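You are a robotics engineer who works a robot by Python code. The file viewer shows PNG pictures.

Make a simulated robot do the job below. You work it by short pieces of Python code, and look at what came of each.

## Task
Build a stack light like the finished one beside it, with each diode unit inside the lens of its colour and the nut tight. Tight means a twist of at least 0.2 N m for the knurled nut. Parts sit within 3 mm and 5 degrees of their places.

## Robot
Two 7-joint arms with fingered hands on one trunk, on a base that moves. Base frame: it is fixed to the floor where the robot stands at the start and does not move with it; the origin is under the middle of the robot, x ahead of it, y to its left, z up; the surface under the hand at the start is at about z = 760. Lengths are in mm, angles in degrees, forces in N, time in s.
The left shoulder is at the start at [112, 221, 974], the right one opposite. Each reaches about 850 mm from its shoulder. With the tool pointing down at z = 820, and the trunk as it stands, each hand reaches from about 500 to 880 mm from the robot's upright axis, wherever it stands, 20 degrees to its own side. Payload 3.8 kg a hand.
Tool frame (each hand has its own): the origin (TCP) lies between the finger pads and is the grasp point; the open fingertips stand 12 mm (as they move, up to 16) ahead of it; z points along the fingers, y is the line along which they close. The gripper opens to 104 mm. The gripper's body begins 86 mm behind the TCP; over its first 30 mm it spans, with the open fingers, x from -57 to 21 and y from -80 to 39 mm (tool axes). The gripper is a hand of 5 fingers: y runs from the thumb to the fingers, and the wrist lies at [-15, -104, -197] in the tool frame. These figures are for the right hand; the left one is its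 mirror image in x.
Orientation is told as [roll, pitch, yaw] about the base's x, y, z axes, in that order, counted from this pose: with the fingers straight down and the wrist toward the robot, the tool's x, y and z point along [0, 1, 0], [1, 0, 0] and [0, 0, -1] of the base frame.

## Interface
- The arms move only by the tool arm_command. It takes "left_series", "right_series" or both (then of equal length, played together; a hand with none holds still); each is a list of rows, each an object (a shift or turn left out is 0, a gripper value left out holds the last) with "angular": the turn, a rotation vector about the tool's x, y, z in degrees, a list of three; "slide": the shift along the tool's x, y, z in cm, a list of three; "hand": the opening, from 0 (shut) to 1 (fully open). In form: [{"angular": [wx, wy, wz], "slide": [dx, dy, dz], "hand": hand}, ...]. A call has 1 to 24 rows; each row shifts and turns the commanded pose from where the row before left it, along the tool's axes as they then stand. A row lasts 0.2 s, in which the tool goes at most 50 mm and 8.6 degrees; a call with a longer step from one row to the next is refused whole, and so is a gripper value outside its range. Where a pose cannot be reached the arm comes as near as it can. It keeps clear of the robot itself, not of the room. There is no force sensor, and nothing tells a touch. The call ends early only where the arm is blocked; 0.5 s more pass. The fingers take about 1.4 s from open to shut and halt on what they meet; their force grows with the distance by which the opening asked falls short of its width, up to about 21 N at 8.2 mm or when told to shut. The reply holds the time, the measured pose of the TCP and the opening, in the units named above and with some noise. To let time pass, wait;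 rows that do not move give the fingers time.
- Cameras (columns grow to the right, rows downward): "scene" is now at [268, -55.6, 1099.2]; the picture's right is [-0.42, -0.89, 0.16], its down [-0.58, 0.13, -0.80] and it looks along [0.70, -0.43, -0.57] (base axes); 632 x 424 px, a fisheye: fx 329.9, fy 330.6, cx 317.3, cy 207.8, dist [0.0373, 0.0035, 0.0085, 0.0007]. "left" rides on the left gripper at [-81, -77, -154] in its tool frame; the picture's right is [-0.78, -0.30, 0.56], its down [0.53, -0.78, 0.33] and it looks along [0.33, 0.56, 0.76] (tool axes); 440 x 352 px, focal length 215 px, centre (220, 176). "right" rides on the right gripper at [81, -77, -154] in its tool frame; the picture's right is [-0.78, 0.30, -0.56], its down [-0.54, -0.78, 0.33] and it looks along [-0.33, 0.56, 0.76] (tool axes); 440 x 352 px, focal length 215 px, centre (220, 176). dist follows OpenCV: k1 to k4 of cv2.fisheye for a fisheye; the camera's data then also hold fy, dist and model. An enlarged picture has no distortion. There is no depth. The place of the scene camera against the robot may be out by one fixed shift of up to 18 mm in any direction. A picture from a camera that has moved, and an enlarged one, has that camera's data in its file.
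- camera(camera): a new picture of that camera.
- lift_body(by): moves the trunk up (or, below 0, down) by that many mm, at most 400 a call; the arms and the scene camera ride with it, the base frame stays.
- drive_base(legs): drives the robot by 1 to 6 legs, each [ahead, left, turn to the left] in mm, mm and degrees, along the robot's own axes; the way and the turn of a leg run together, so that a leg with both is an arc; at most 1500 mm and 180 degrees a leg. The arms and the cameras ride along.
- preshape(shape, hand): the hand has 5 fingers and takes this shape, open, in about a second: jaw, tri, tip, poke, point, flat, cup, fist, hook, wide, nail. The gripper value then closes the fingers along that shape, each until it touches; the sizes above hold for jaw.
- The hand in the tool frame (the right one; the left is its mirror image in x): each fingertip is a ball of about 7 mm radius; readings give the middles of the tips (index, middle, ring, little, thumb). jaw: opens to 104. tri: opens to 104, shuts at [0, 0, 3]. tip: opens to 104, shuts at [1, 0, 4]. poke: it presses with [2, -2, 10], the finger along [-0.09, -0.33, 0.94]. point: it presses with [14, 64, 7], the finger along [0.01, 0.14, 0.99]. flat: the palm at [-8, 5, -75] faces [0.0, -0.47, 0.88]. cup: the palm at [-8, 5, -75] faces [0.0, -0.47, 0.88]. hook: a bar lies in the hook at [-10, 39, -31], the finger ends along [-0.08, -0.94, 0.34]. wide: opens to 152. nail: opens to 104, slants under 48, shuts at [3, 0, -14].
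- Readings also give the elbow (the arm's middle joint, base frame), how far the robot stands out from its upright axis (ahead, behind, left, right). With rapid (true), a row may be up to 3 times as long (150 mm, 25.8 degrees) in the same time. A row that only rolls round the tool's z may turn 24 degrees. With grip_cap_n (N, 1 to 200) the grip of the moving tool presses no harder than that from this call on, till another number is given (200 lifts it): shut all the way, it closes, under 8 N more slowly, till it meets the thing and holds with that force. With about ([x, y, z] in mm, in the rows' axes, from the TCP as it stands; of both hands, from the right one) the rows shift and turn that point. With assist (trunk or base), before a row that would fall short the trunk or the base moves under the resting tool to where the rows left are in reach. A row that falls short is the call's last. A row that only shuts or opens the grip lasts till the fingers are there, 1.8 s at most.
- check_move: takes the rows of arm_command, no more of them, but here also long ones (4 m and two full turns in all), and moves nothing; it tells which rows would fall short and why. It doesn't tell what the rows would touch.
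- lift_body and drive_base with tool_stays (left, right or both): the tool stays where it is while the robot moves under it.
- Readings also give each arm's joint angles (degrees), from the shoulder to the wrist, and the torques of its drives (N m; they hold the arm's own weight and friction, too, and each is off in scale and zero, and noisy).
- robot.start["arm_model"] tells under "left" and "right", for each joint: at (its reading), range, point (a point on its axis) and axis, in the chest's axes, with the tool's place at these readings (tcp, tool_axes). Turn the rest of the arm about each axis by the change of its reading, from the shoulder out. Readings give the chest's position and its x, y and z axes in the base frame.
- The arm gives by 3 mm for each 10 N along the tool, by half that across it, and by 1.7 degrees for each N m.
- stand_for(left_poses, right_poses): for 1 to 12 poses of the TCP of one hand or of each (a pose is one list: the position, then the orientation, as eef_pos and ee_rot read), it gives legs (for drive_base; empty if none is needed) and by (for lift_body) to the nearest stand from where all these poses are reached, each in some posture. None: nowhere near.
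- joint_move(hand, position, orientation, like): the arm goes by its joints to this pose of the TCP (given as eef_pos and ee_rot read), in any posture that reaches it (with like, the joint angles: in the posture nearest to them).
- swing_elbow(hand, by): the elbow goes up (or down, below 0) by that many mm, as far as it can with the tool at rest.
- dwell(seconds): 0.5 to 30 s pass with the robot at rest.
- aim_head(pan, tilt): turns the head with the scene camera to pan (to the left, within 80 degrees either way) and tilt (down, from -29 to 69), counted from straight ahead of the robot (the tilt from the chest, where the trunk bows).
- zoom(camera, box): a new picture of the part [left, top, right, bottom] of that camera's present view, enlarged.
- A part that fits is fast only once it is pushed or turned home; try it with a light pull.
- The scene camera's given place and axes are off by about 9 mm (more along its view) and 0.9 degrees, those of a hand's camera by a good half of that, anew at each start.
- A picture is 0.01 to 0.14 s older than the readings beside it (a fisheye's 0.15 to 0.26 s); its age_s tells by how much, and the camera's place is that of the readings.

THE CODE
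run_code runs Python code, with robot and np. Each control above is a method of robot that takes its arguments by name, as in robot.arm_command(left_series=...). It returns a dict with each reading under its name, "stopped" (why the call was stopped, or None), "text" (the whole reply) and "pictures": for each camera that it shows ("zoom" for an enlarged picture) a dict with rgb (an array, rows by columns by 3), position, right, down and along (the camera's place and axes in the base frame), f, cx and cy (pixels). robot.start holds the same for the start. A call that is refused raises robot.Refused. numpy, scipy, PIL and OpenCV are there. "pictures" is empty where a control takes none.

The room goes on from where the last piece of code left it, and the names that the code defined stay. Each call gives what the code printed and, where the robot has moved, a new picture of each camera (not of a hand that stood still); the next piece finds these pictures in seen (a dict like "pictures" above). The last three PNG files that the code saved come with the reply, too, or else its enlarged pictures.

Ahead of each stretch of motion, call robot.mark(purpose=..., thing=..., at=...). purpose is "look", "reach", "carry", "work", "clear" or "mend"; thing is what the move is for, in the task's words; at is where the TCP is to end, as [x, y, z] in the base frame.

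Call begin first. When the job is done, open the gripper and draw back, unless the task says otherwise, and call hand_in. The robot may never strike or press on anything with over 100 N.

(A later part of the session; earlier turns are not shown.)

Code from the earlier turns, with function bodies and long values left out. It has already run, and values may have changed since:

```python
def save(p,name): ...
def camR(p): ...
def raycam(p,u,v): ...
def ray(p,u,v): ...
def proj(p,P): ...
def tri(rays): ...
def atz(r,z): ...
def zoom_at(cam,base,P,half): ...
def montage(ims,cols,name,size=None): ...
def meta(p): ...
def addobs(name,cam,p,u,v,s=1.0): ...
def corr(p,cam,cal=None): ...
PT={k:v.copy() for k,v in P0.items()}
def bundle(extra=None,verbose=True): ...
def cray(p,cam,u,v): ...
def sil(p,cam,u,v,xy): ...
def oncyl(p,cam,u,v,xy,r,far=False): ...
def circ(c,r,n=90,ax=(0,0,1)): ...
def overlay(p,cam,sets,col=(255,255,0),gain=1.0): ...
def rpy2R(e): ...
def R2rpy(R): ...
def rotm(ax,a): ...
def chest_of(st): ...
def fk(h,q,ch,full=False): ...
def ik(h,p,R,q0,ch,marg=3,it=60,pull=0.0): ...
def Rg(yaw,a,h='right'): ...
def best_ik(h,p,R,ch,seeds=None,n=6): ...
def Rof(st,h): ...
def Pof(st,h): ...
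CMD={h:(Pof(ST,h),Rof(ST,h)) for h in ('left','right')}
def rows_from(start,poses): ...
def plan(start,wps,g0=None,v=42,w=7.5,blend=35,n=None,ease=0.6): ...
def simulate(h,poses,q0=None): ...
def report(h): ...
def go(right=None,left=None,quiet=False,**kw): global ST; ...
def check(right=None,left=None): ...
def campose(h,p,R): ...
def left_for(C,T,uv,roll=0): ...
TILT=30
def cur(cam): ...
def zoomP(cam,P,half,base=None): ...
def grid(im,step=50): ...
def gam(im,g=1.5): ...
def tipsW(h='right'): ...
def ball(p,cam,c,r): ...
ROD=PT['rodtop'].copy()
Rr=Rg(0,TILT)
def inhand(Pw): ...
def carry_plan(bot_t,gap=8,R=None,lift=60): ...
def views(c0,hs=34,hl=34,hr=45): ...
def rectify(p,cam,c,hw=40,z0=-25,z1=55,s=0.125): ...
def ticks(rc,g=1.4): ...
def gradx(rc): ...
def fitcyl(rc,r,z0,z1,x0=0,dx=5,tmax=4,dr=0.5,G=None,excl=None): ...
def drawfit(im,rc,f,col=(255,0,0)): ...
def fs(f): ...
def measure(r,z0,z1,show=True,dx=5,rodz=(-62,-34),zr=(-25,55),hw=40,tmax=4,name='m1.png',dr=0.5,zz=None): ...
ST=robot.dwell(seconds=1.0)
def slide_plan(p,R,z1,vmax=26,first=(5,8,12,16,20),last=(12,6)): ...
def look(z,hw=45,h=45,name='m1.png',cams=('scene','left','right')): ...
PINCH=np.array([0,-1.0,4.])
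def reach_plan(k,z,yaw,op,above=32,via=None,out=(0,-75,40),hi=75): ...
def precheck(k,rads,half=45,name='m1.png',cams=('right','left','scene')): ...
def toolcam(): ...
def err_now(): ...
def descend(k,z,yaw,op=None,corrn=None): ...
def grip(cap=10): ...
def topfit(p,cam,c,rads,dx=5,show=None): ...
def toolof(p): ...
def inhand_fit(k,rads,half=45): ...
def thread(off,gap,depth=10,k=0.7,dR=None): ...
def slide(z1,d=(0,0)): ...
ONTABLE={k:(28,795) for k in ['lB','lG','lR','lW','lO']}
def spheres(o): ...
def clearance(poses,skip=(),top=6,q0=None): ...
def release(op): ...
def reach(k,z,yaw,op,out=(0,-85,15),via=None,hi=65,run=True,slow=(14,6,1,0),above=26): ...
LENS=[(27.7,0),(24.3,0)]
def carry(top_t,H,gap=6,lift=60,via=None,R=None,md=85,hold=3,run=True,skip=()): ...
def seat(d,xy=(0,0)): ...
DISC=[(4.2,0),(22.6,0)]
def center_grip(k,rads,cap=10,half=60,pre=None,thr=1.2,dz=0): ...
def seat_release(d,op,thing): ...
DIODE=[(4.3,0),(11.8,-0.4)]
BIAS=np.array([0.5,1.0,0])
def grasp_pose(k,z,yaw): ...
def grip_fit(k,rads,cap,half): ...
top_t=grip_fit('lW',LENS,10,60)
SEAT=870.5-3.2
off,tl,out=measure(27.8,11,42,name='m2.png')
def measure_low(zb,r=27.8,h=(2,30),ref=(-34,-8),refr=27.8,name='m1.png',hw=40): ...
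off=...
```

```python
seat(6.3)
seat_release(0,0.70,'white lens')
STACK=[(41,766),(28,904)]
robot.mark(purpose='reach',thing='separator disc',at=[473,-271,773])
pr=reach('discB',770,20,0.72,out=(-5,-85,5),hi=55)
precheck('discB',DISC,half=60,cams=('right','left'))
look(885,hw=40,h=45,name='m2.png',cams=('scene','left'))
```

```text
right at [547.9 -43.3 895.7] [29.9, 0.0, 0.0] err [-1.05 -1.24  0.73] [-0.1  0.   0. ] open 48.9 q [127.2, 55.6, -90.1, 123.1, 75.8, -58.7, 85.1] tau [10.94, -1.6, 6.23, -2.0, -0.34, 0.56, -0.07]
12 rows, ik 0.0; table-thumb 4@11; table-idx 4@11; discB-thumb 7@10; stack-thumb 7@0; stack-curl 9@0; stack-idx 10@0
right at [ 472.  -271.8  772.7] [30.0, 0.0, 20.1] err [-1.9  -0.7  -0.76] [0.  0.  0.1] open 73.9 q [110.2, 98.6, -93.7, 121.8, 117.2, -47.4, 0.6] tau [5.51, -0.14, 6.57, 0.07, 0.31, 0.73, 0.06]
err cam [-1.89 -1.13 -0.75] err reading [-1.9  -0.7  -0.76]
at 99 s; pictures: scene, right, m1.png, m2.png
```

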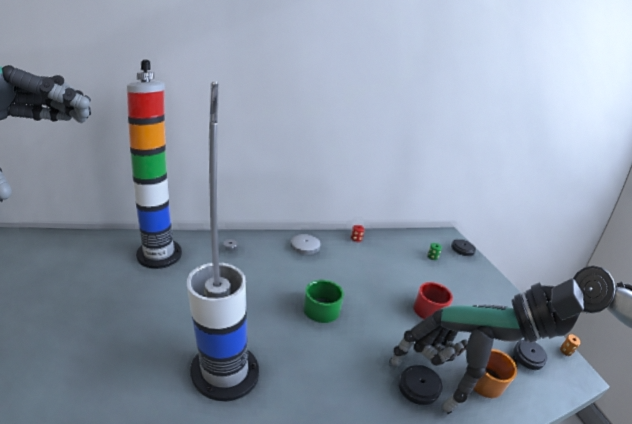

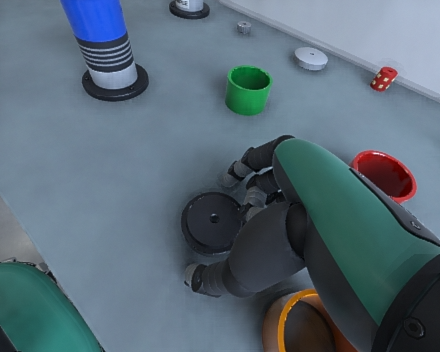

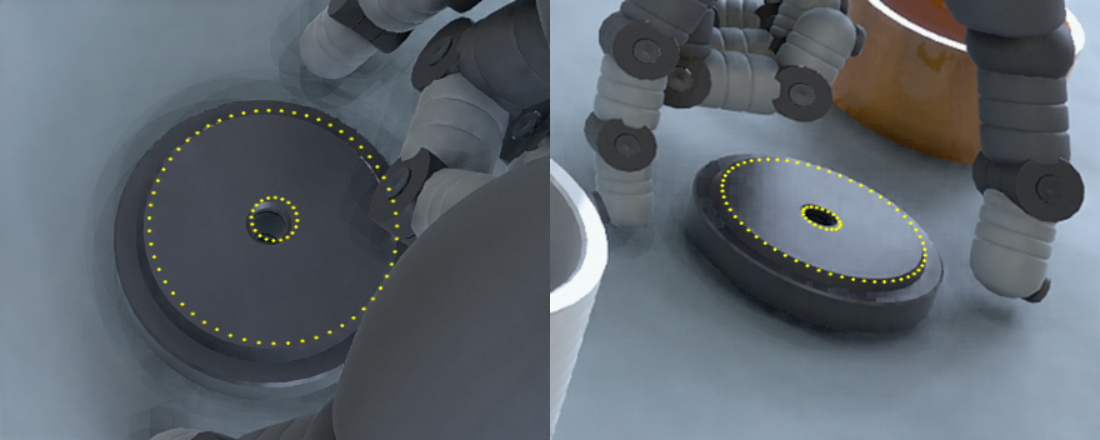

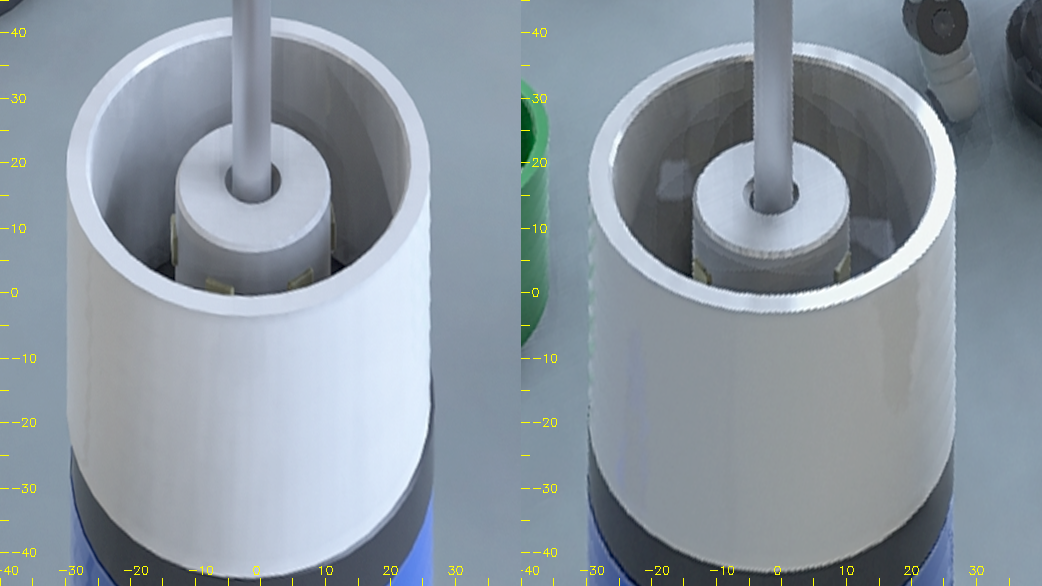

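```python
top_t=grip_fit('discB',DISC,10,60)
robot.mark(purpose='carry',thing='separator disc',at=[549,-42,916])
AX=np.array([548.2,-40.1])
pr=carry(top_t,15.8,gap=6,md=95)
off,tl,out=measure(27.8,10,18,zr=(-15,35),tmax=0)
```

```text
right at [ 472.1 -271.7  772.6] [30.0, 0.0, 20.1] err [-1.8  -0.6  -0.86] [0.  0.  0.1] open 49.7 q [110.2, 98.6, -93.7, 121.8, 117.1, -47.3, 0.6] tau [5.8, 0.49, 6.76, 0.48, 0.43, 0.65, -0.02]
[[0.3, 30.9, 4.2], [-7.8, -4.4, -52.4], [-25.3, -7.6, -60.3], [-35.3, -8.1, -66.4], [0.3, -34.5, 2.8]]
moved [-2.42 -0.5   0.  ]
in hand [-2.22  1.98  1.28]
16 rows, ik 0.0; rod-thumb 9@12; rod-idx 11@12; table-thumb 12@0; table-idx 12@0; lO-curl 28@0; table-curl 31@0
part-rod 6.0
right at [ 550.4  -40.4 1101.8] [29.7, -0.1, -0.1] err [-0.02  1.68 -0.21] [-0.3 -0.1 -0.1] open 49.0 q [140.5, 42.8, -75.0, 98.8, 96.0, -79.1, 73.2] tau [12.32, -0.91, 6.1, -2.73, -0.38, 0.85, 0.02]
scene rod x -1.12 t 0.0 R 2.90 | part x -3.42 t 0.0 R 27.68
left rod x -1.30 t 0.0 R 3.00 | part x -3.84 t 0.0 R 28.17
offset at mid height [2.41 2.28] lean of top (deg) toward x,y [-0. -0.]
at 104 s; pictures: scene, right, m0.png, m1.png
```

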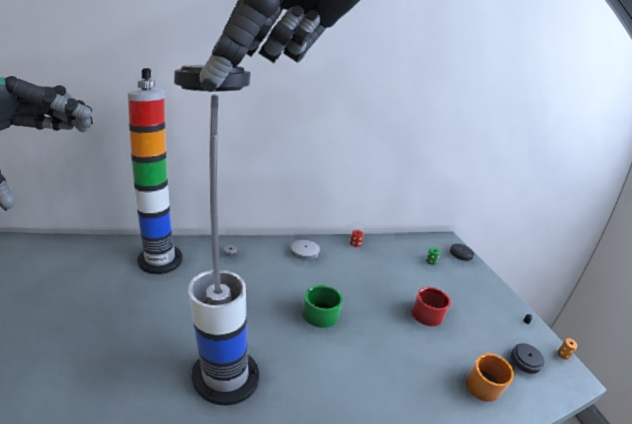

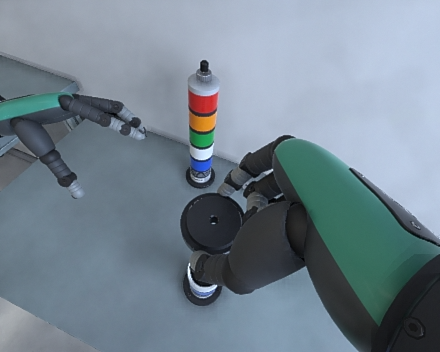

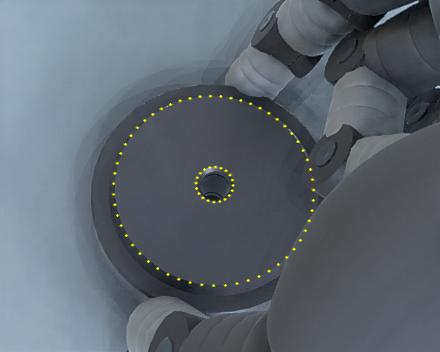

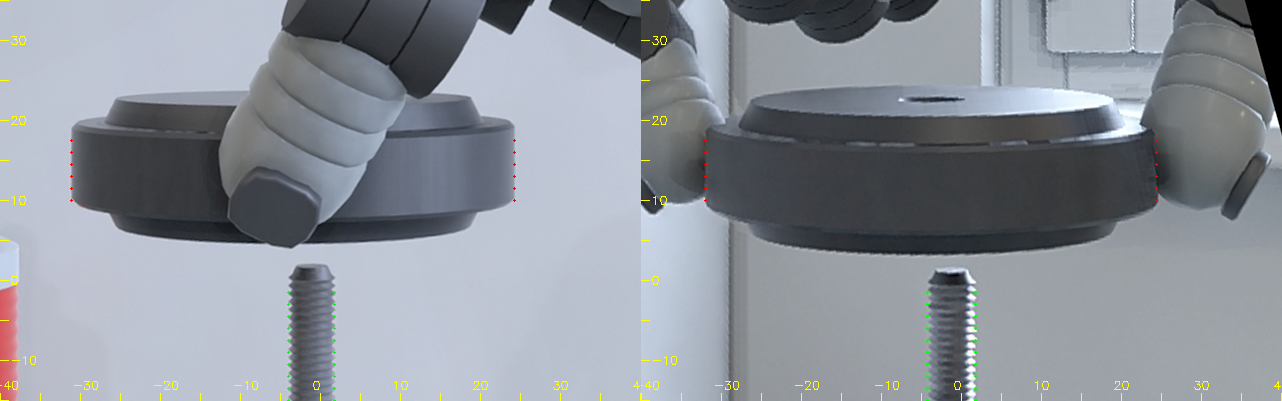

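```python
below=CMD['right'][0][2]-(ROD[2]+5.2)
def corr_of(off):
    e=(Pof(ST,'right')-CMD['right'][0])[:2];return -(off-0.4*(e-np.array([-0.7,-0.3])))
def nudge(d,dz,hold=2):
    p,R=CMD['right'];go(right=[(p+np.r_[d,-dz*0.5],R,None),(p+np.r_[d,-dz],R,None)]+[(p+np.r_[d,-dz],R,None)]*hold)
nudge(corr_of(off),3.3)
off,tl,out=measure(27.8,7,15,zr=(-15,35),tmax=0)
```

```text
right at [ 549.   -42.7 1097.9] [29.7, 0.0, -0.1] err [ 0.72  0.87 -0.81] [-0.3  0.  -0.1] open 49.0 q [140.3, 43.6, -74.8, 99.9, 96.0, -79.0, 73.4] tau [12.41, -1.61, 5.89, -3.27, -0.33, 0.71, -0.02]
scene rod x -1.48 t 0.0 R 2.90 | part x -1.32 t 0.0 R 27.93
left rod x -1.30 t 0.0 R 3.00 | part x -1.44 t 0.0 R 28.07
offset at mid height [ 0.15 -0.16] lean of top (deg) toward x,y [-0. -0.]
at 105 s; pictures: scene, right, m1.png
```

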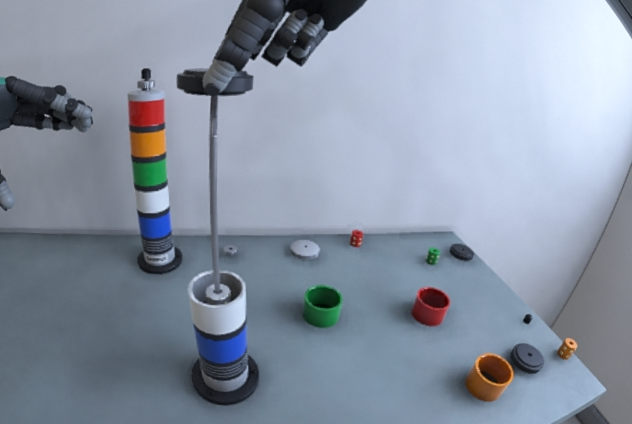

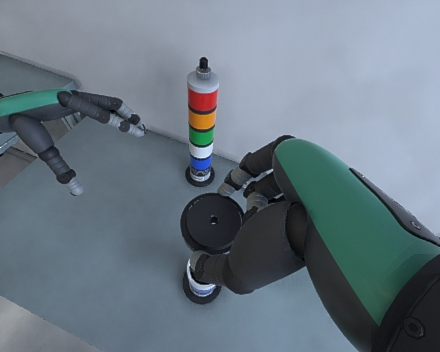

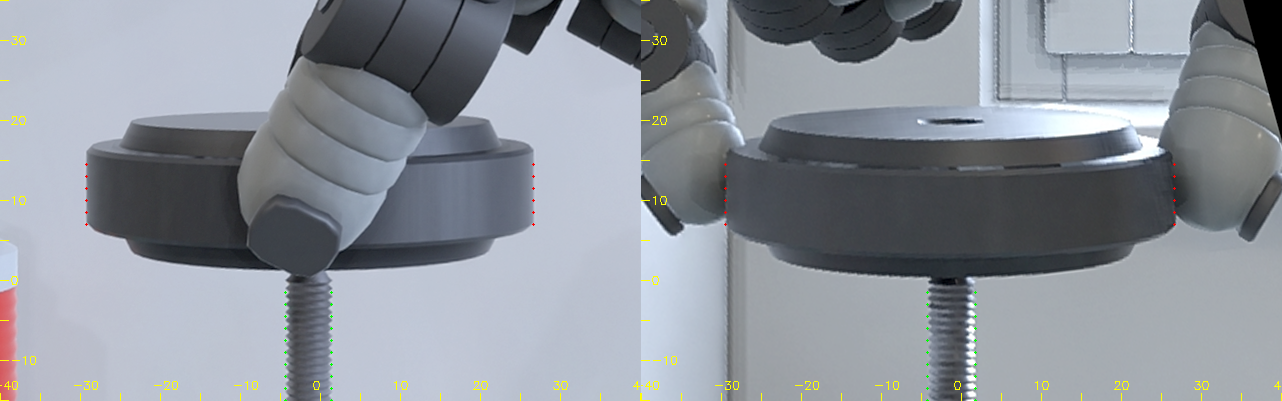

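```python
def inhand_now(top_t,rads,half=60):
    tp,tR=toolcam();c0=tp+tR@top_t;p=zoomP('right',c0,half);tp,tR=toolof(p);c0=tp+tR@top_t
    c=topfit(p,'right',c0,rads);return (c-c0)[:2]
def thread_checked(d,gap,top_t,rads,half,depth=7):
    a=inhand_now(top_t,rads,half)
    p,R=CMD['right'];q=p+np.r_[d,0]
    zs_=([gap*0.4,gap-1] if gap>3 else [])+[gap+0.5,gap+2.5,gap+4.7,gap+depth,gap+depth]
    go(right=[(q-[0,0,z],R,None) for z in zs_])
    b=inhand_now(top_t,rads,half);print('in-hand before/after',a,b)
    return np.linalg.norm(a-b)<1.3
ok=thread_checked((0.3,0.3),1.9,top_t,DISC,60)
off,tl,out=measure(27.8,-2,6,zr=(-20,25),tmax=0,name='m2.png')
LV=[824.8+45.9*i for i in range(5)]
if ok and np.linalg.norm(off)<1.3:
    slide(LV[2]-15.8+below-0.7,-off)
    look(LV[2]-8,hw=40,h=40,cams=('scene','left'))
```

```text
right at [ 549.3  -43.9 1088.9] [29.7, 0.0, -0.1] err [ 0.72 -0.63 -0.91] [-0.3  0.  -0.1] open 49.0 q [139.4, 44.5, -75.0, 101.7, 95.2, -78.2, 74.1] tau [12.34, -1.54, 6.04, -3.05, -0.36, 0.67, -0.07]
in-hand before/after [0.34 0.58] [0.4  0.16]
scene rod x -1.30 t 0.0 R 2.90 | part x -1.08 t 0.0 R 27.93
left rod x -1.24 t 0.0 R 3.00 | part x -0.84 t 0.0 R 27.97
offset at mid height [-0.39 -0.22] lean of top (deg) toward x,y [-0. -0.]
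right at [548.5 -43.2 916.1] [29.7, -0.1, -0.1] err [-0.47 -0.15  0.68] [-0.3 -0.1 -0.1] open 49.0 q [124.0, 55.1, -84.7, 122.1, 76.5, -62.0, 83.7] tau [11.2, -0.91, 6.04, -1.89, -0.39, 0.17, -0.06]
at 109 s; pictures: scene, right, m2.png, m1.png
```

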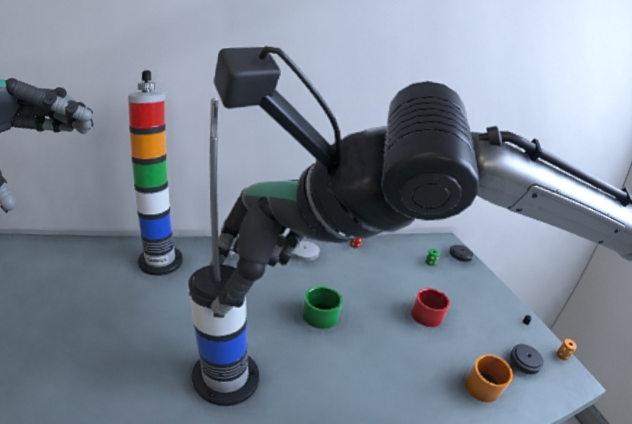

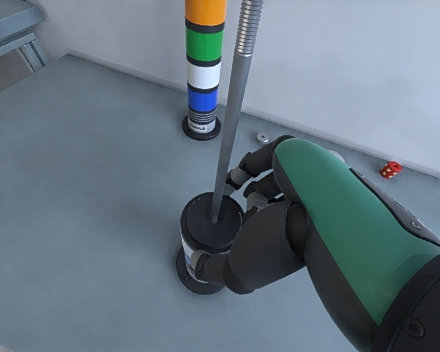

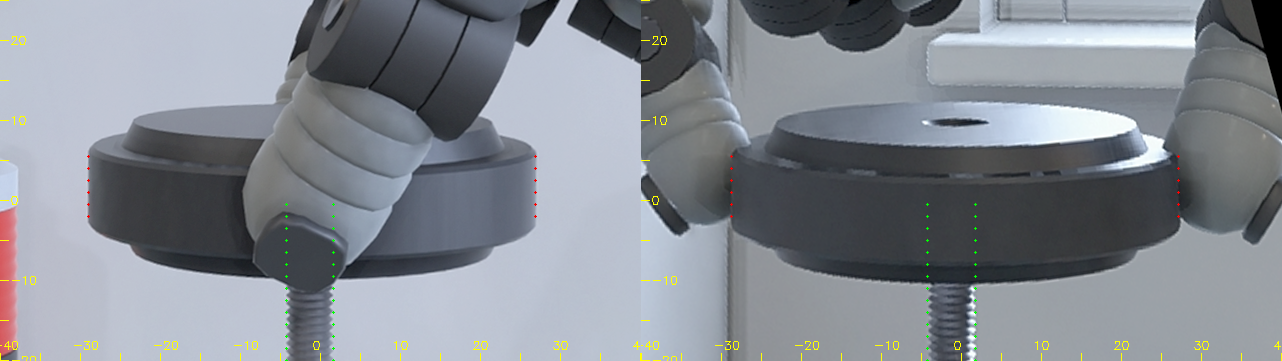

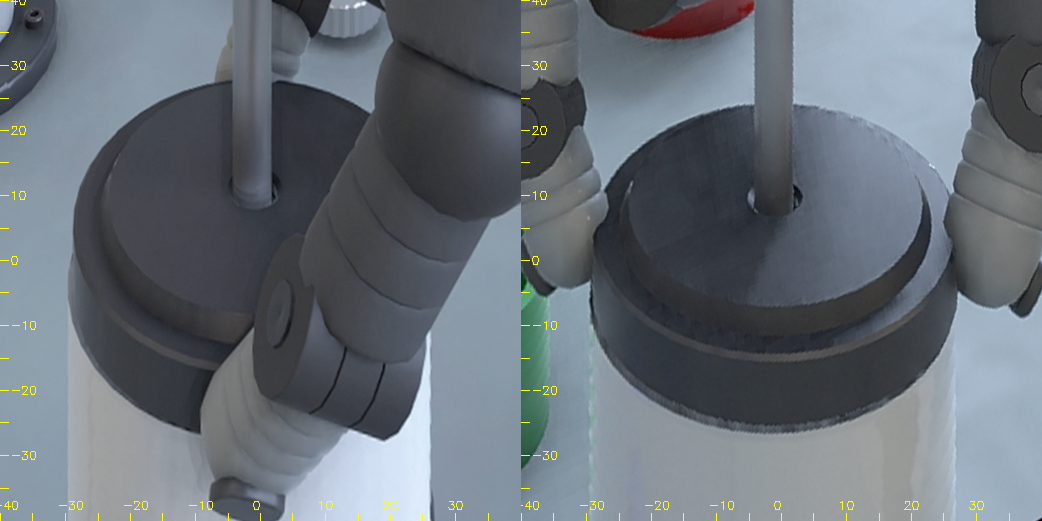

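```python
seat_release(0,0.70,'separator disc')
STACK=[(41,766),(28,LV[2])]
robot.mark(purpose='reach',thing='green diode unit',at=[736,-467,780])
pr=reach('dG',777,-42,0.38,out=(5,-85,5),hi=70)
precheck('dG',DIODE,cams=('right','left'))
```

```text
18 rows, ik 0.0; dG-thumb 5@15; stack-thumb 6@0; dG-idx 7@16; table-thumb 11@17; table-idx 11@17; stack-idx 11@0
right at [ 733.5 -467.7  781.9] [30.0, -0.2, -42.2] err [-2.26 -0.66  1.44] [-0.13 -0.15 -0.2 ] open 41.9 q [107.4, 67.2, -89.7, 72.2, 74.8, -41.9, 64.4] tau [13.86, 0.29, 7.02, -0.17, -0.13, 0.76, -0.02]
err cam [-2.1  -0.39  1.58] err reading [-2.26 -0.66  1.44]
at 115 s; pictures: scene, right, m1.png
```

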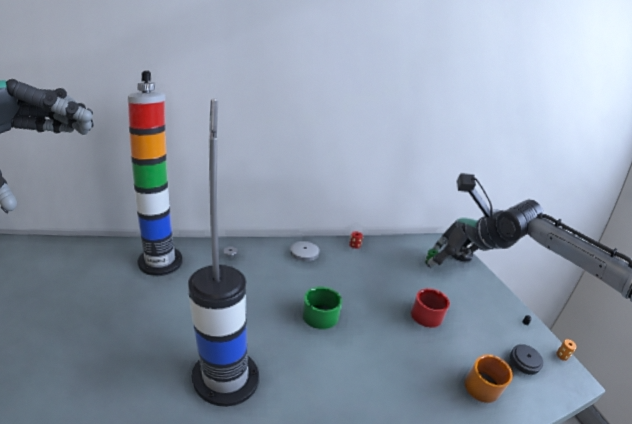

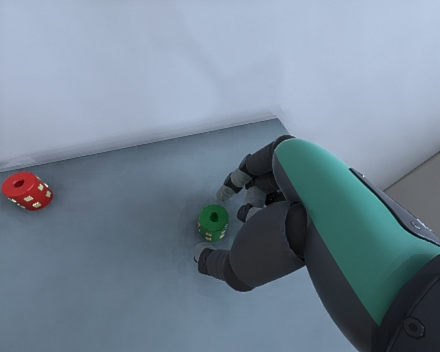

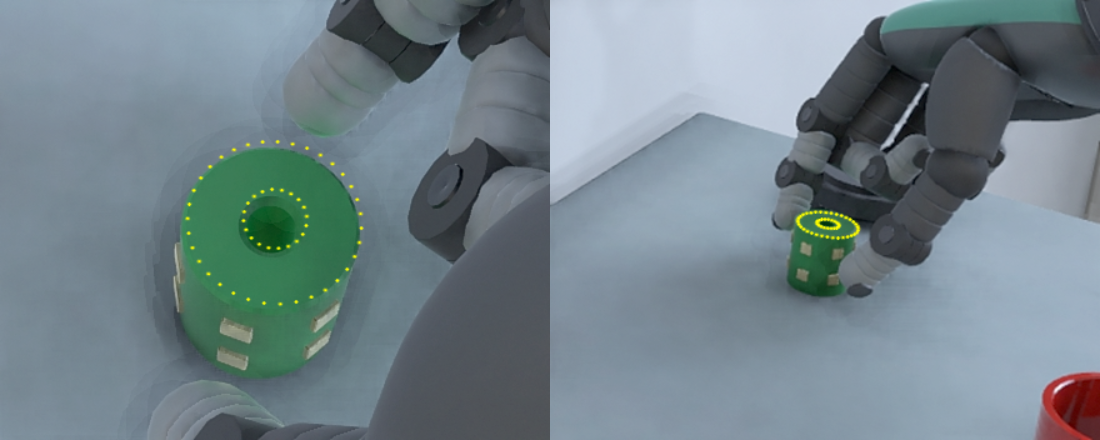

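```python
top_t=grip_fit('dG',DIODE,8,45)
robot.mark(purpose='carry',thing='green diode unit',at=[549,-42,938])
AX=np.array([547.8,-40.3])
pr=carry(top_t,27.8,gap=5.5,md=85)
off,tl,out=measure(11.9,8,31,hw=25,zr=(-10,40),zz={'left':(8,14)},tmax=0)
```

```text
right at [ 733.5 -467.5  781.9] [30.0, -0.2, -42.2] err [-2.26 -0.46  1.44] [-0.13 -0.15 -0.2 ] open 21.0 q [107.4, 67.2, -89.7, 72.2, 74.8, -41.9, 64.4] tau [13.53, 0.59, 6.97, -0.03, -0.19, 0.85, -0.01]
[[1.4, 16.5, 3.9], [-8.2, -4.0, -52.8], [-24.9, -7.2, -59.4], [-36.0, -8.0, -65.5], [0.4, -17.4, 2.8]]
moved [-0.68  1.12  0.  ]
in hand [-0.64  2.85  3.76]
20 rows, ik 0.0; rod-thumb 18@17; table-thumb 19@0; rod-idx 19@17; table-idx 19@0; discD-curl 27@0; table-curl 37@0
part-rod 5.5
right at [ 548.4  -41.4 1111.2] [29.9, 0.1, -0.2] err [-0.04  1.75  0.17] [-0.1  0.1 -0.2] open 21.6 q [141.5, 42.5, -74.8, 97.8, 96.9, -80.1, 72.9] tau [12.75, -1.92, 5.75, -3.16, -0.33, 0.75, -0.03]
scene rod x -1.48 t 0.0 R 2.90 | part x -2.10 t 0.0 R 11.96
left rod x -1.30 t 0.0 R 3.00 | part x -0.96 t 0.0 R 12.01
offset at mid height [-0.38  0.62] lean of top (deg) toward x,y [-0. -0.]
at 121 s; pictures: scene, right, m0.png, m1.png
```

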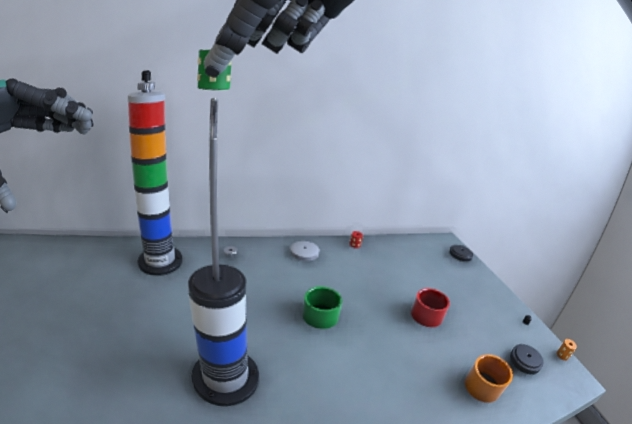

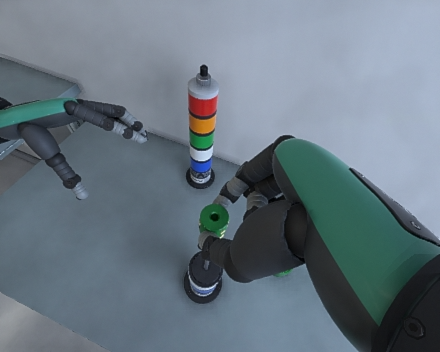

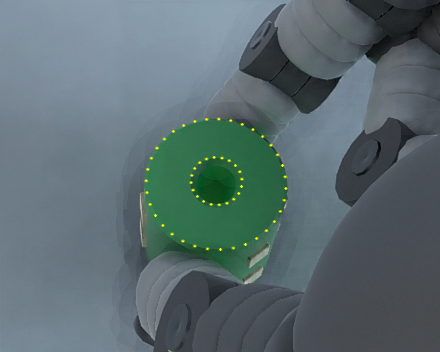

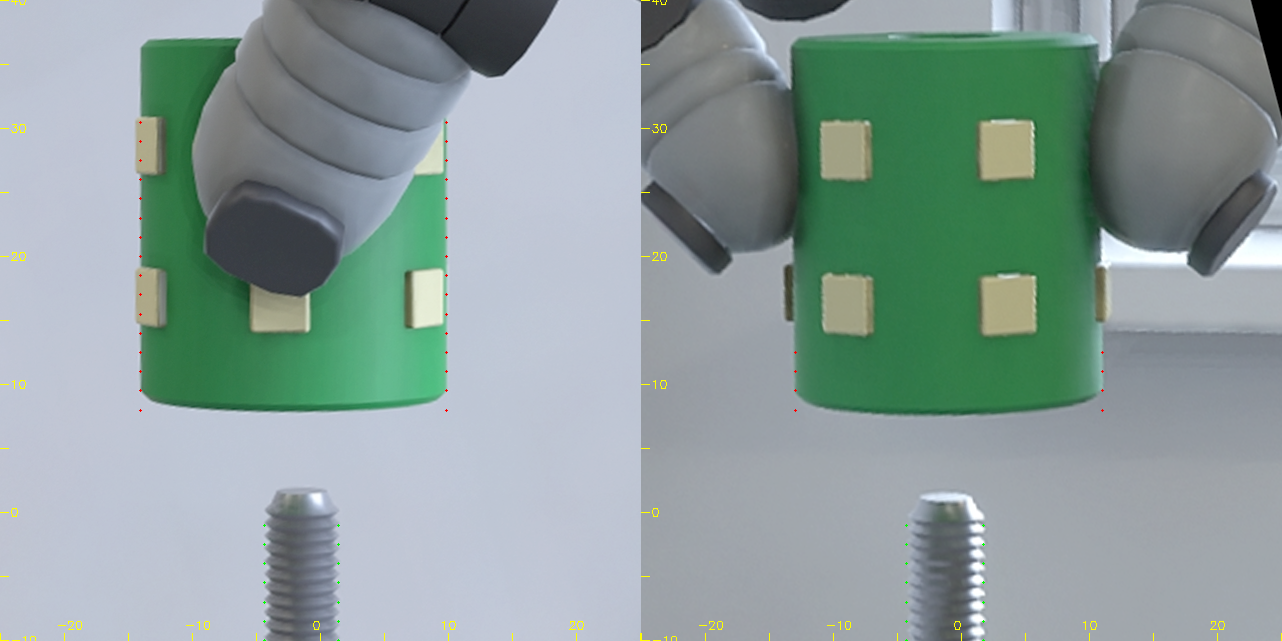

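```python
below=CMD['right'][0][2]-(ROD[2]+7.1)
ok=thread_checked(corr_of(off),7.1,top_t,DIODE,45)
off,tl,out=measure(11.9,-3,15,hw=25,zr=(-20,25),zz={'left':(-4,1)},tmax=0,name='m2.png')
if ok and np.linalg.norm(off)<1.3:
    slide(LV[2]+below-0.3,-off)
    look(LV[2]+14,hw=35,h=35,cams=('scene','left'))
```

```text
right at [ 549.1  -42.3 1097.9] [29.8, 0.1, -0.2] err [0.02 0.65 0.97] [-0.2  0.1 -0.2] open 21.6 q [140.0, 43.8, -75.0, 100.2, 95.9, -78.8, 73.6] tau [11.81, -0.99, 6.09, -2.7, -0.4, 0.77, -0.03]
in-hand before/after [ 0.64 -0.2 ] [ 0.7  -0.26]
scene rod x -1.42 t 0.0 R 2.90 | part x -2.04 t 0.0 R 11.91
left rod x -1.30 t 0.0 R 3.00 | part x -1.86 t 0.0 R 11.96
offset at mid height [0.53 0.62] lean of top (deg) toward x,y [-0. -0.]
right at [547.8 -43.2 939.4] [29.9, 0.1, -0.2] err [-0.76  0.37  0.66] [-0.1  0.1 -0.2] open 22.1 q [127.0, 54.3, -83.9, 120.4, 80.2, -63.8, 82.8] tau [11.08, -0.83, 6.28, -1.34, -0.28, 0.58, 0.01]
at 125 s; pictures: scene, right, m2.png, m1.png
```

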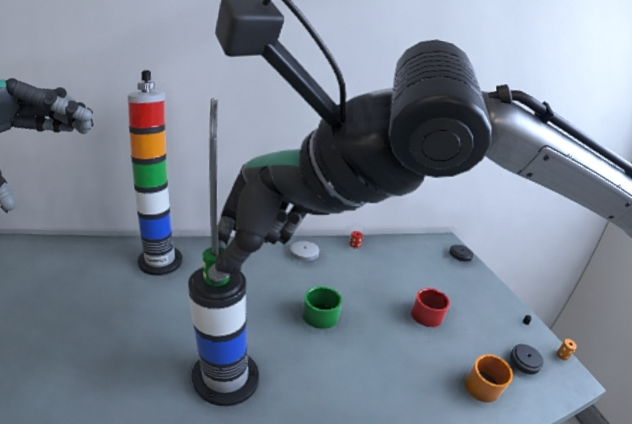

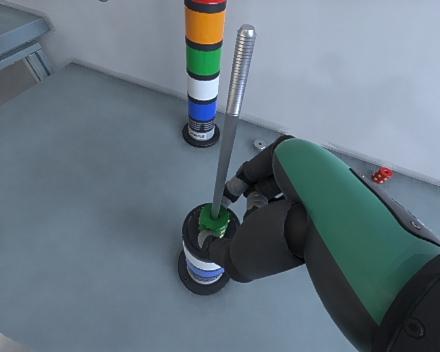

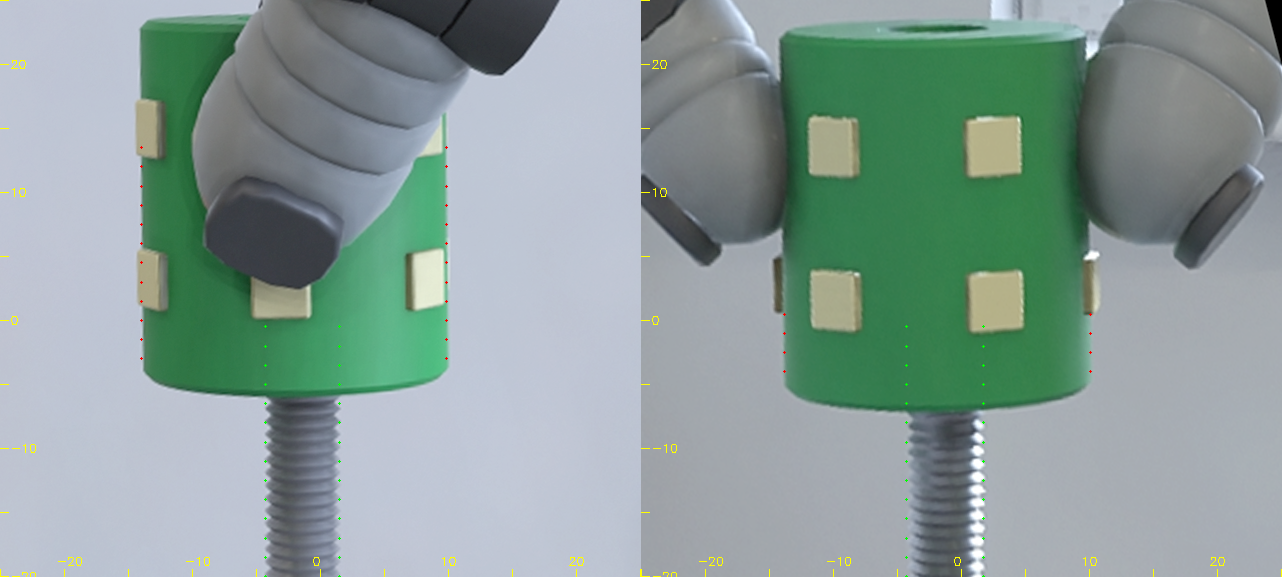

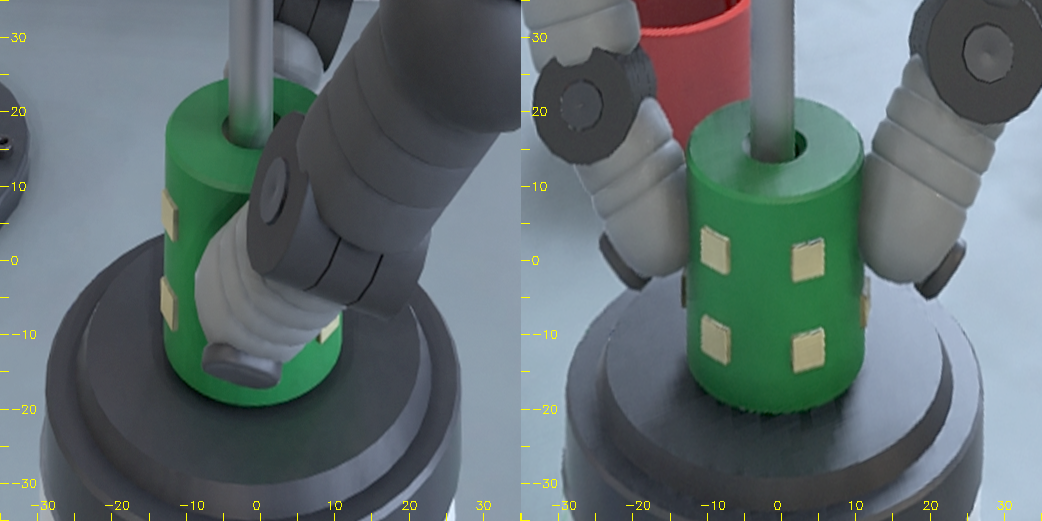

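```python
seat_release(0,0.40,'green diode unit')
STACK=[(41,766),(28,LV[2]),(13,LV[2]+28)]
robot.mark(purpose='reach',thing='green lens',at=[639,-194,786])
pr=reach('lG',783,0,0.72,out=(5,-85,0),hi=70)
precheck('lG',LENS,half=60,cams=('right','left'))
```

```text
12 rows, ik 0.0; lG-curl 5@11; stack-thumb 7@0; lG-thumb 7@9; stack-idx 10@0; lG-idx 11@9; rod-thumb 17@0
right at [ 638.4 -194.7  786.2] [29.8, 0.1, -0.2] err [-0.6  -1.01 -0.26] [-0.2  0.1 -0.2] open 75.6 q [109.1, 66.9, -91.1, 103.7, 84.6, -41.2, 49.1] tau [12.45, 0.62, 7.79, 0.5, -0.1, 0.91, 0.04]
err cam [-0.85 -1.55  0.96] err reading [-0.6  -1.01 -0.26]
at 130 s; pictures: scene, right, m1.png
```

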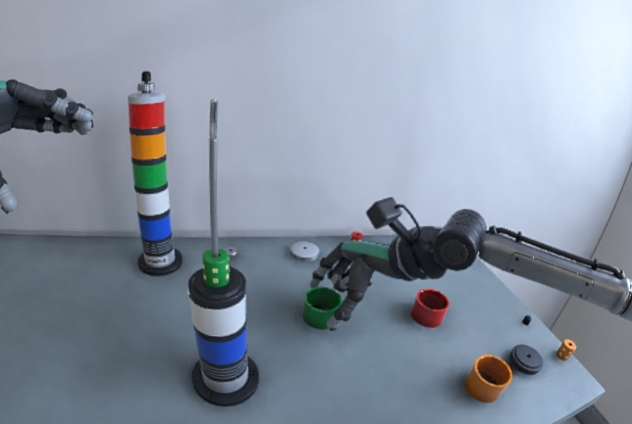

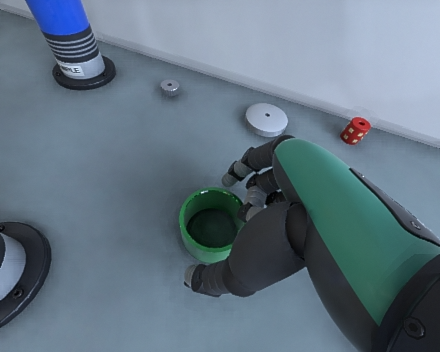

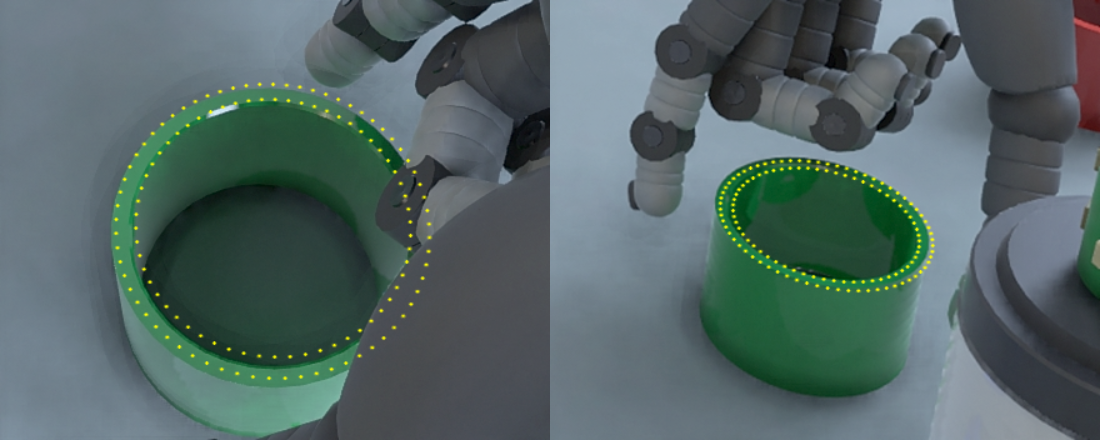

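```python
def lens_run(k,lev,thing):
    global top_t,off,tl,out,below
    top_t=grip_fit(k,LENS,10,60)
    seatz=LV[lev]-3.2
    robot.mark(purpose='carry',thing=thing,at=[549,-42,round(seatz+28)])
    carry(top_t,36.3,gap=8,md=100,hold=1)
    off,tl,out=measure(27.8,13,42,name='m2.png')
    if np.linalg.norm(off)<4 and np.linalg.norm(tl)<2.5:
        below=CMD['right'][0][2]-(ROD[2]+8.5)
        slide(seatz+6+below,0.7*corr_of(off))
        off=measure_low(seatz+6)
lens_run('lG',2,'green lens')
```

```text
right at [ 639.1 -195.1  787.8] [29.8, 0.1, -0.2] err [ 0.1  -1.41  1.34] [-0.2  0.1 -0.2] open 49.0 q [109.0, 66.7, -91.2, 103.6, 84.4, -41.2, 49.3] tau [12.76, 0.22, 7.76, 0.16, -0.08, 0.91, -0.02]
[[0.3, 28.4, 4.4], [-9.1, -3.5, -52.8], [-25.0, -8.1, -60.9], [-35.6, -6.8, -67.6], [0.9, -36.9, 2.9]]
moved [-3.2  -0.56  0.  ]
in hand [-4.05  1.41  7.4 ]
14 rows, ik 0.0; table-thumb 25@0; table-idx 25@0; rod-thumb 25@12; rod-idx 27@13; table-curl 43@0; rod-curl 57@12
part-rod 8.0
right at [ 552.9  -39.9 1118.7] [29.8, 0.1, -0.2] err [1.05 1.81 0.31] [-0.2  0.1 -0.2] open 49.0 q [142.5, 41.6, -76.4, 96.0, 97.6, -79.3, 72.0] tau [12.0, -0.93, 5.66, -3.42, -0.31, 0.78, -0.01]
scene rod x -2.08 t 0.0 R 2.90 | part x -3.00 t 0.4 R 27.47
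left rod x -1.36 t 0.0 R 3.00 | part x -3.06 t -0.6 R 27.67
offset at mid height [1.65 0.91] lean of top (deg) toward x,y [ 0.62 -0.41]
right at [551.  -42.2 948.8] [29.8, 0.1, -0.2] err [-0.19 -0.45  1.  ] [-0.2  0.1 -0.2] open 47.7 q [130.3, 53.3, -85.9, 118.7, 82.4, -63.4, 82.1] tau [11.94, -0.73, 6.76, -2.18, -0.48, 0.75, 0.05]
scene ref x -1.84 t 0.0 R 27.83 | part x -1.76 t 0.0 R 27.98
left ref x -1.12 t 0.0 R 27.97 | part x -2.30 t 0.0 R 28.02
offset [ 1.19 -0.09]
at 138 s; pictures: scene, right, m0.png, m2.png, m1.png
```

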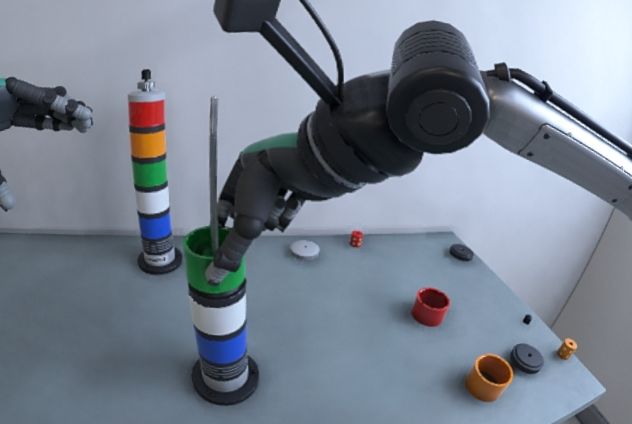

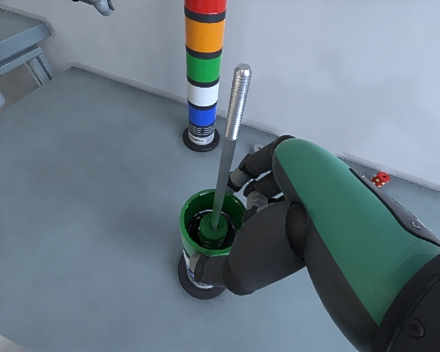

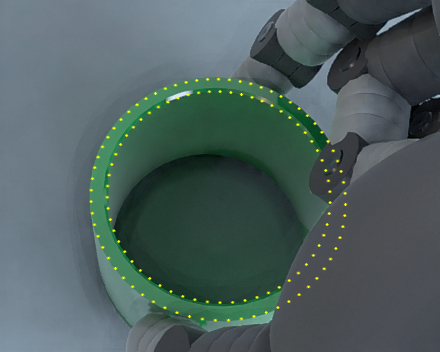

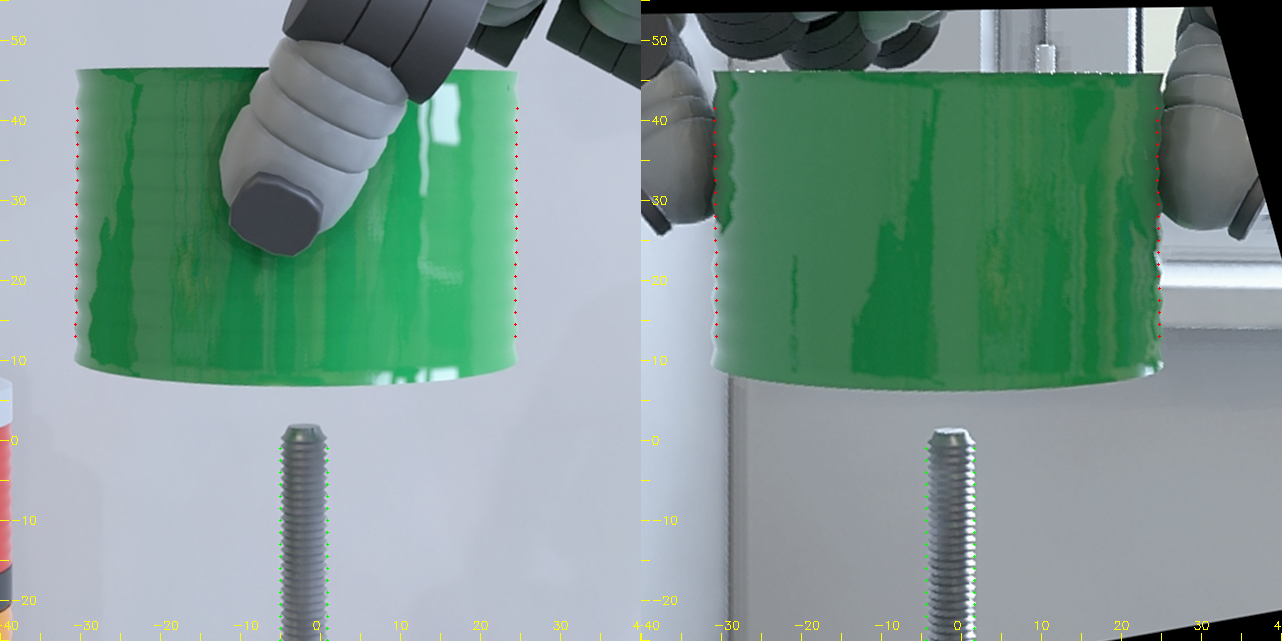

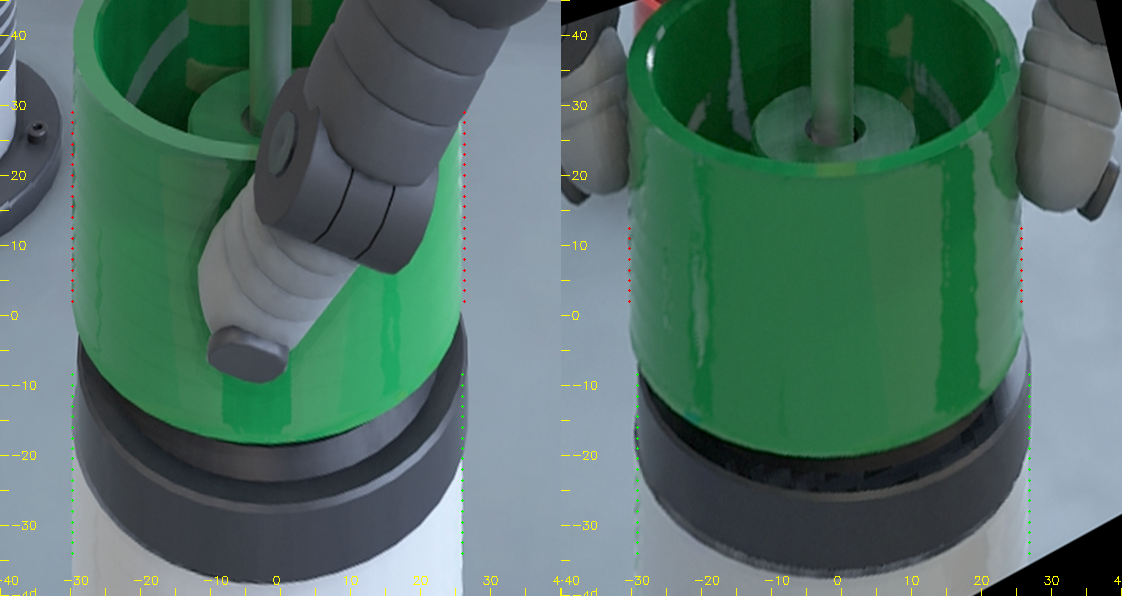

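```python
def seat2(d,xy):
    p,R=CMD['right'];q=p+np.r_[xy,0]
    go(right=[(q-[0,0,z],R,None) for z in (1.5,3.5,d-1,d)])
seat2(6.4,(-1.0,-0.3))
seat_release(0,0.70,'green lens')
STACK=[(41,766),(28,LV[2]+33)]
robot.mark(purpose='reach',thing='separator disc',at=[455,-472,773])
pr=reach('discC',770,12,0.72,out=(-5,-85,0),hi=70)
precheck('discC',DISC,half=60,cams=('right','left'))
look(LV[2]+10,hw=40,h=45,name='m2.png',cams=('scene','left'))
```

```text
right at [550.2 -42.1 943.4] [29.9, 0.0, -0.2] err [ 0.01 -0.05  2.  ] [-0.1  0.  -0.2] open 47.7 q [129.6, 53.8, -86.2, 119.6, 81.4, -62.9, 82.6] tau [10.92, -0.74, 5.96, -2.29, -0.43, 0.54, -0.04]
17 rows, ik 0.0; table-thumb 4@16; table-idx 4@16; stack-thumb 6@0; discC-thumb 7@15; stack-curl 9@0; discC-idx 11@16
right at [ 454.9 -471.   774.4] [29.8, 0.0, 11.8] err [-0.54  0.84  0.94] [-0.2  -0.04 -0.2 ] open 77.4 q [116.8, 106.6, -99.0, 95.3, 130.2, -63.6, -24.3] tau [4.04, -1.57, 7.28, 0.21, 0.7, 0.41, -0.01]
err cam [-1.57  0.73  0.34] err reading [-0.54  0.84  0.94]
at 144 s; pictures: scene, right, m1.png, m2.png
```

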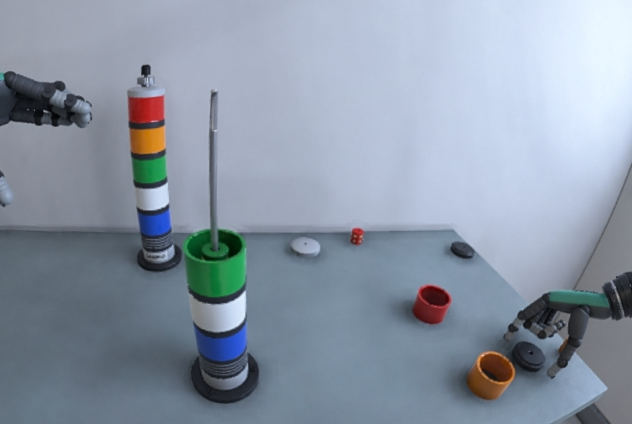

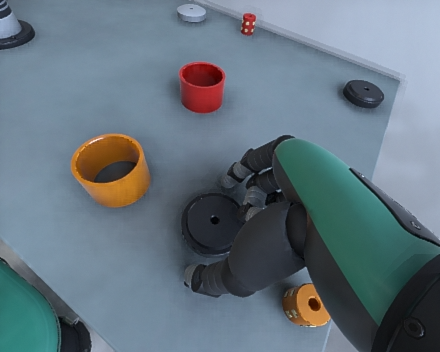

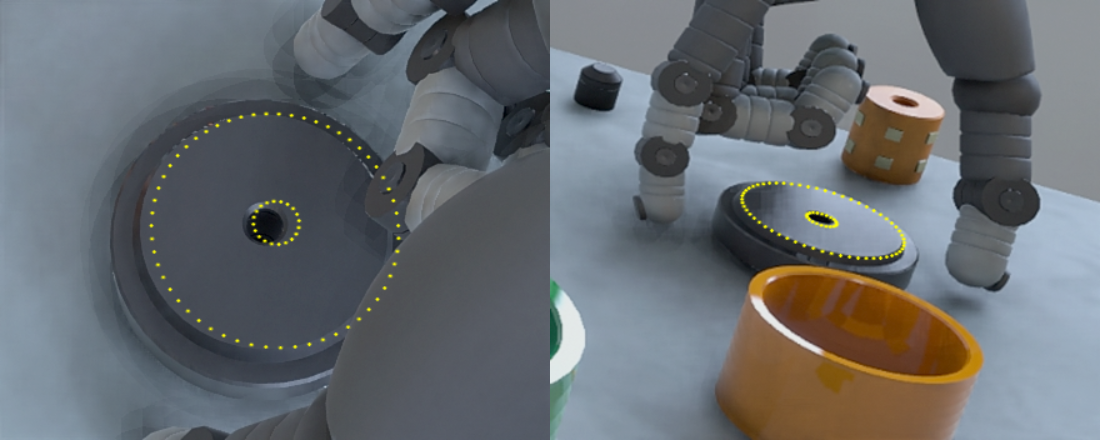

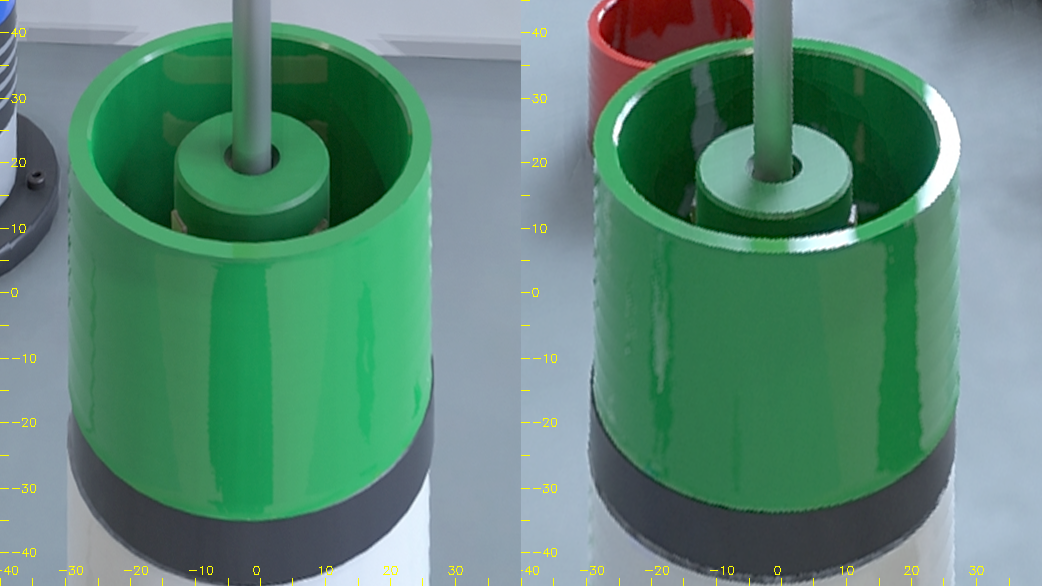

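```python
top_t=grip_fit('discC',DISC,10,60)
robot.mark(purpose='carry',thing='separator disc',at=[549,-42,962])
AX=np.array([547.3,-40.4])
pr=carry(top_t,15.8,gap=6,md=95)
off,tl,out=measure(27.8,11,18,zr=(-15,35),tmax=0)
```

```text
right at [ 455.  -471.   774.5] [29.9, 0.0, 11.7] err [-0.44  0.84  1.04] [-0.1  -0.02 -0.3 ] open 50.2 q [116.9, 106.6, -98.9, 95.3, 130.1, -63.6, -24.3] tau [4.71, -1.31, 7.3, 0.38, 0.7, 0.35, 0.0]
[[0.1, 32.1, 3.8], [-9.4, -4.1, -51.6], [-24.8, -7.2, -60.4], [-35.6, -6.7, -66.1], [-0.5, -34.4, 3.2]]
moved [-0.62  1.24  0.  ]
in hand [-0.81  1.42 -0.1 ]
19 rows, ik 0.0; rod-thumb 11@15; rod-idx 11@16; table-thumb 12@0; table-idx 12@0; dO-curl 26@0; tip-curl 28@0
part-rod 6.0
right at [ 548.4  -39.3 1103.2] [30.0, 0.0, 0.0] err [ 0.29  2.52 -0.18] [0. 0. 0.] open 49.6 q [141.4, 43.4, -76.7, 99.6, 96.9, -78.0, 73.5] tau [12.31, -0.83, 6.09, -2.96, -0.36, 0.79, -0.02]
scene rod x -1.30 t 0.0 R 2.90 | part x -2.88 t 0.0 R 27.87
left rod x -1.42 t 0.0 R 3.00 | part x -1.62 t 0.0 R 28.17
offset at mid height [0.11 1.58] lean of top (deg) toward x,y [-0. -0.]
at 150 s; pictures: scene, right, m0.png, m1.png
```

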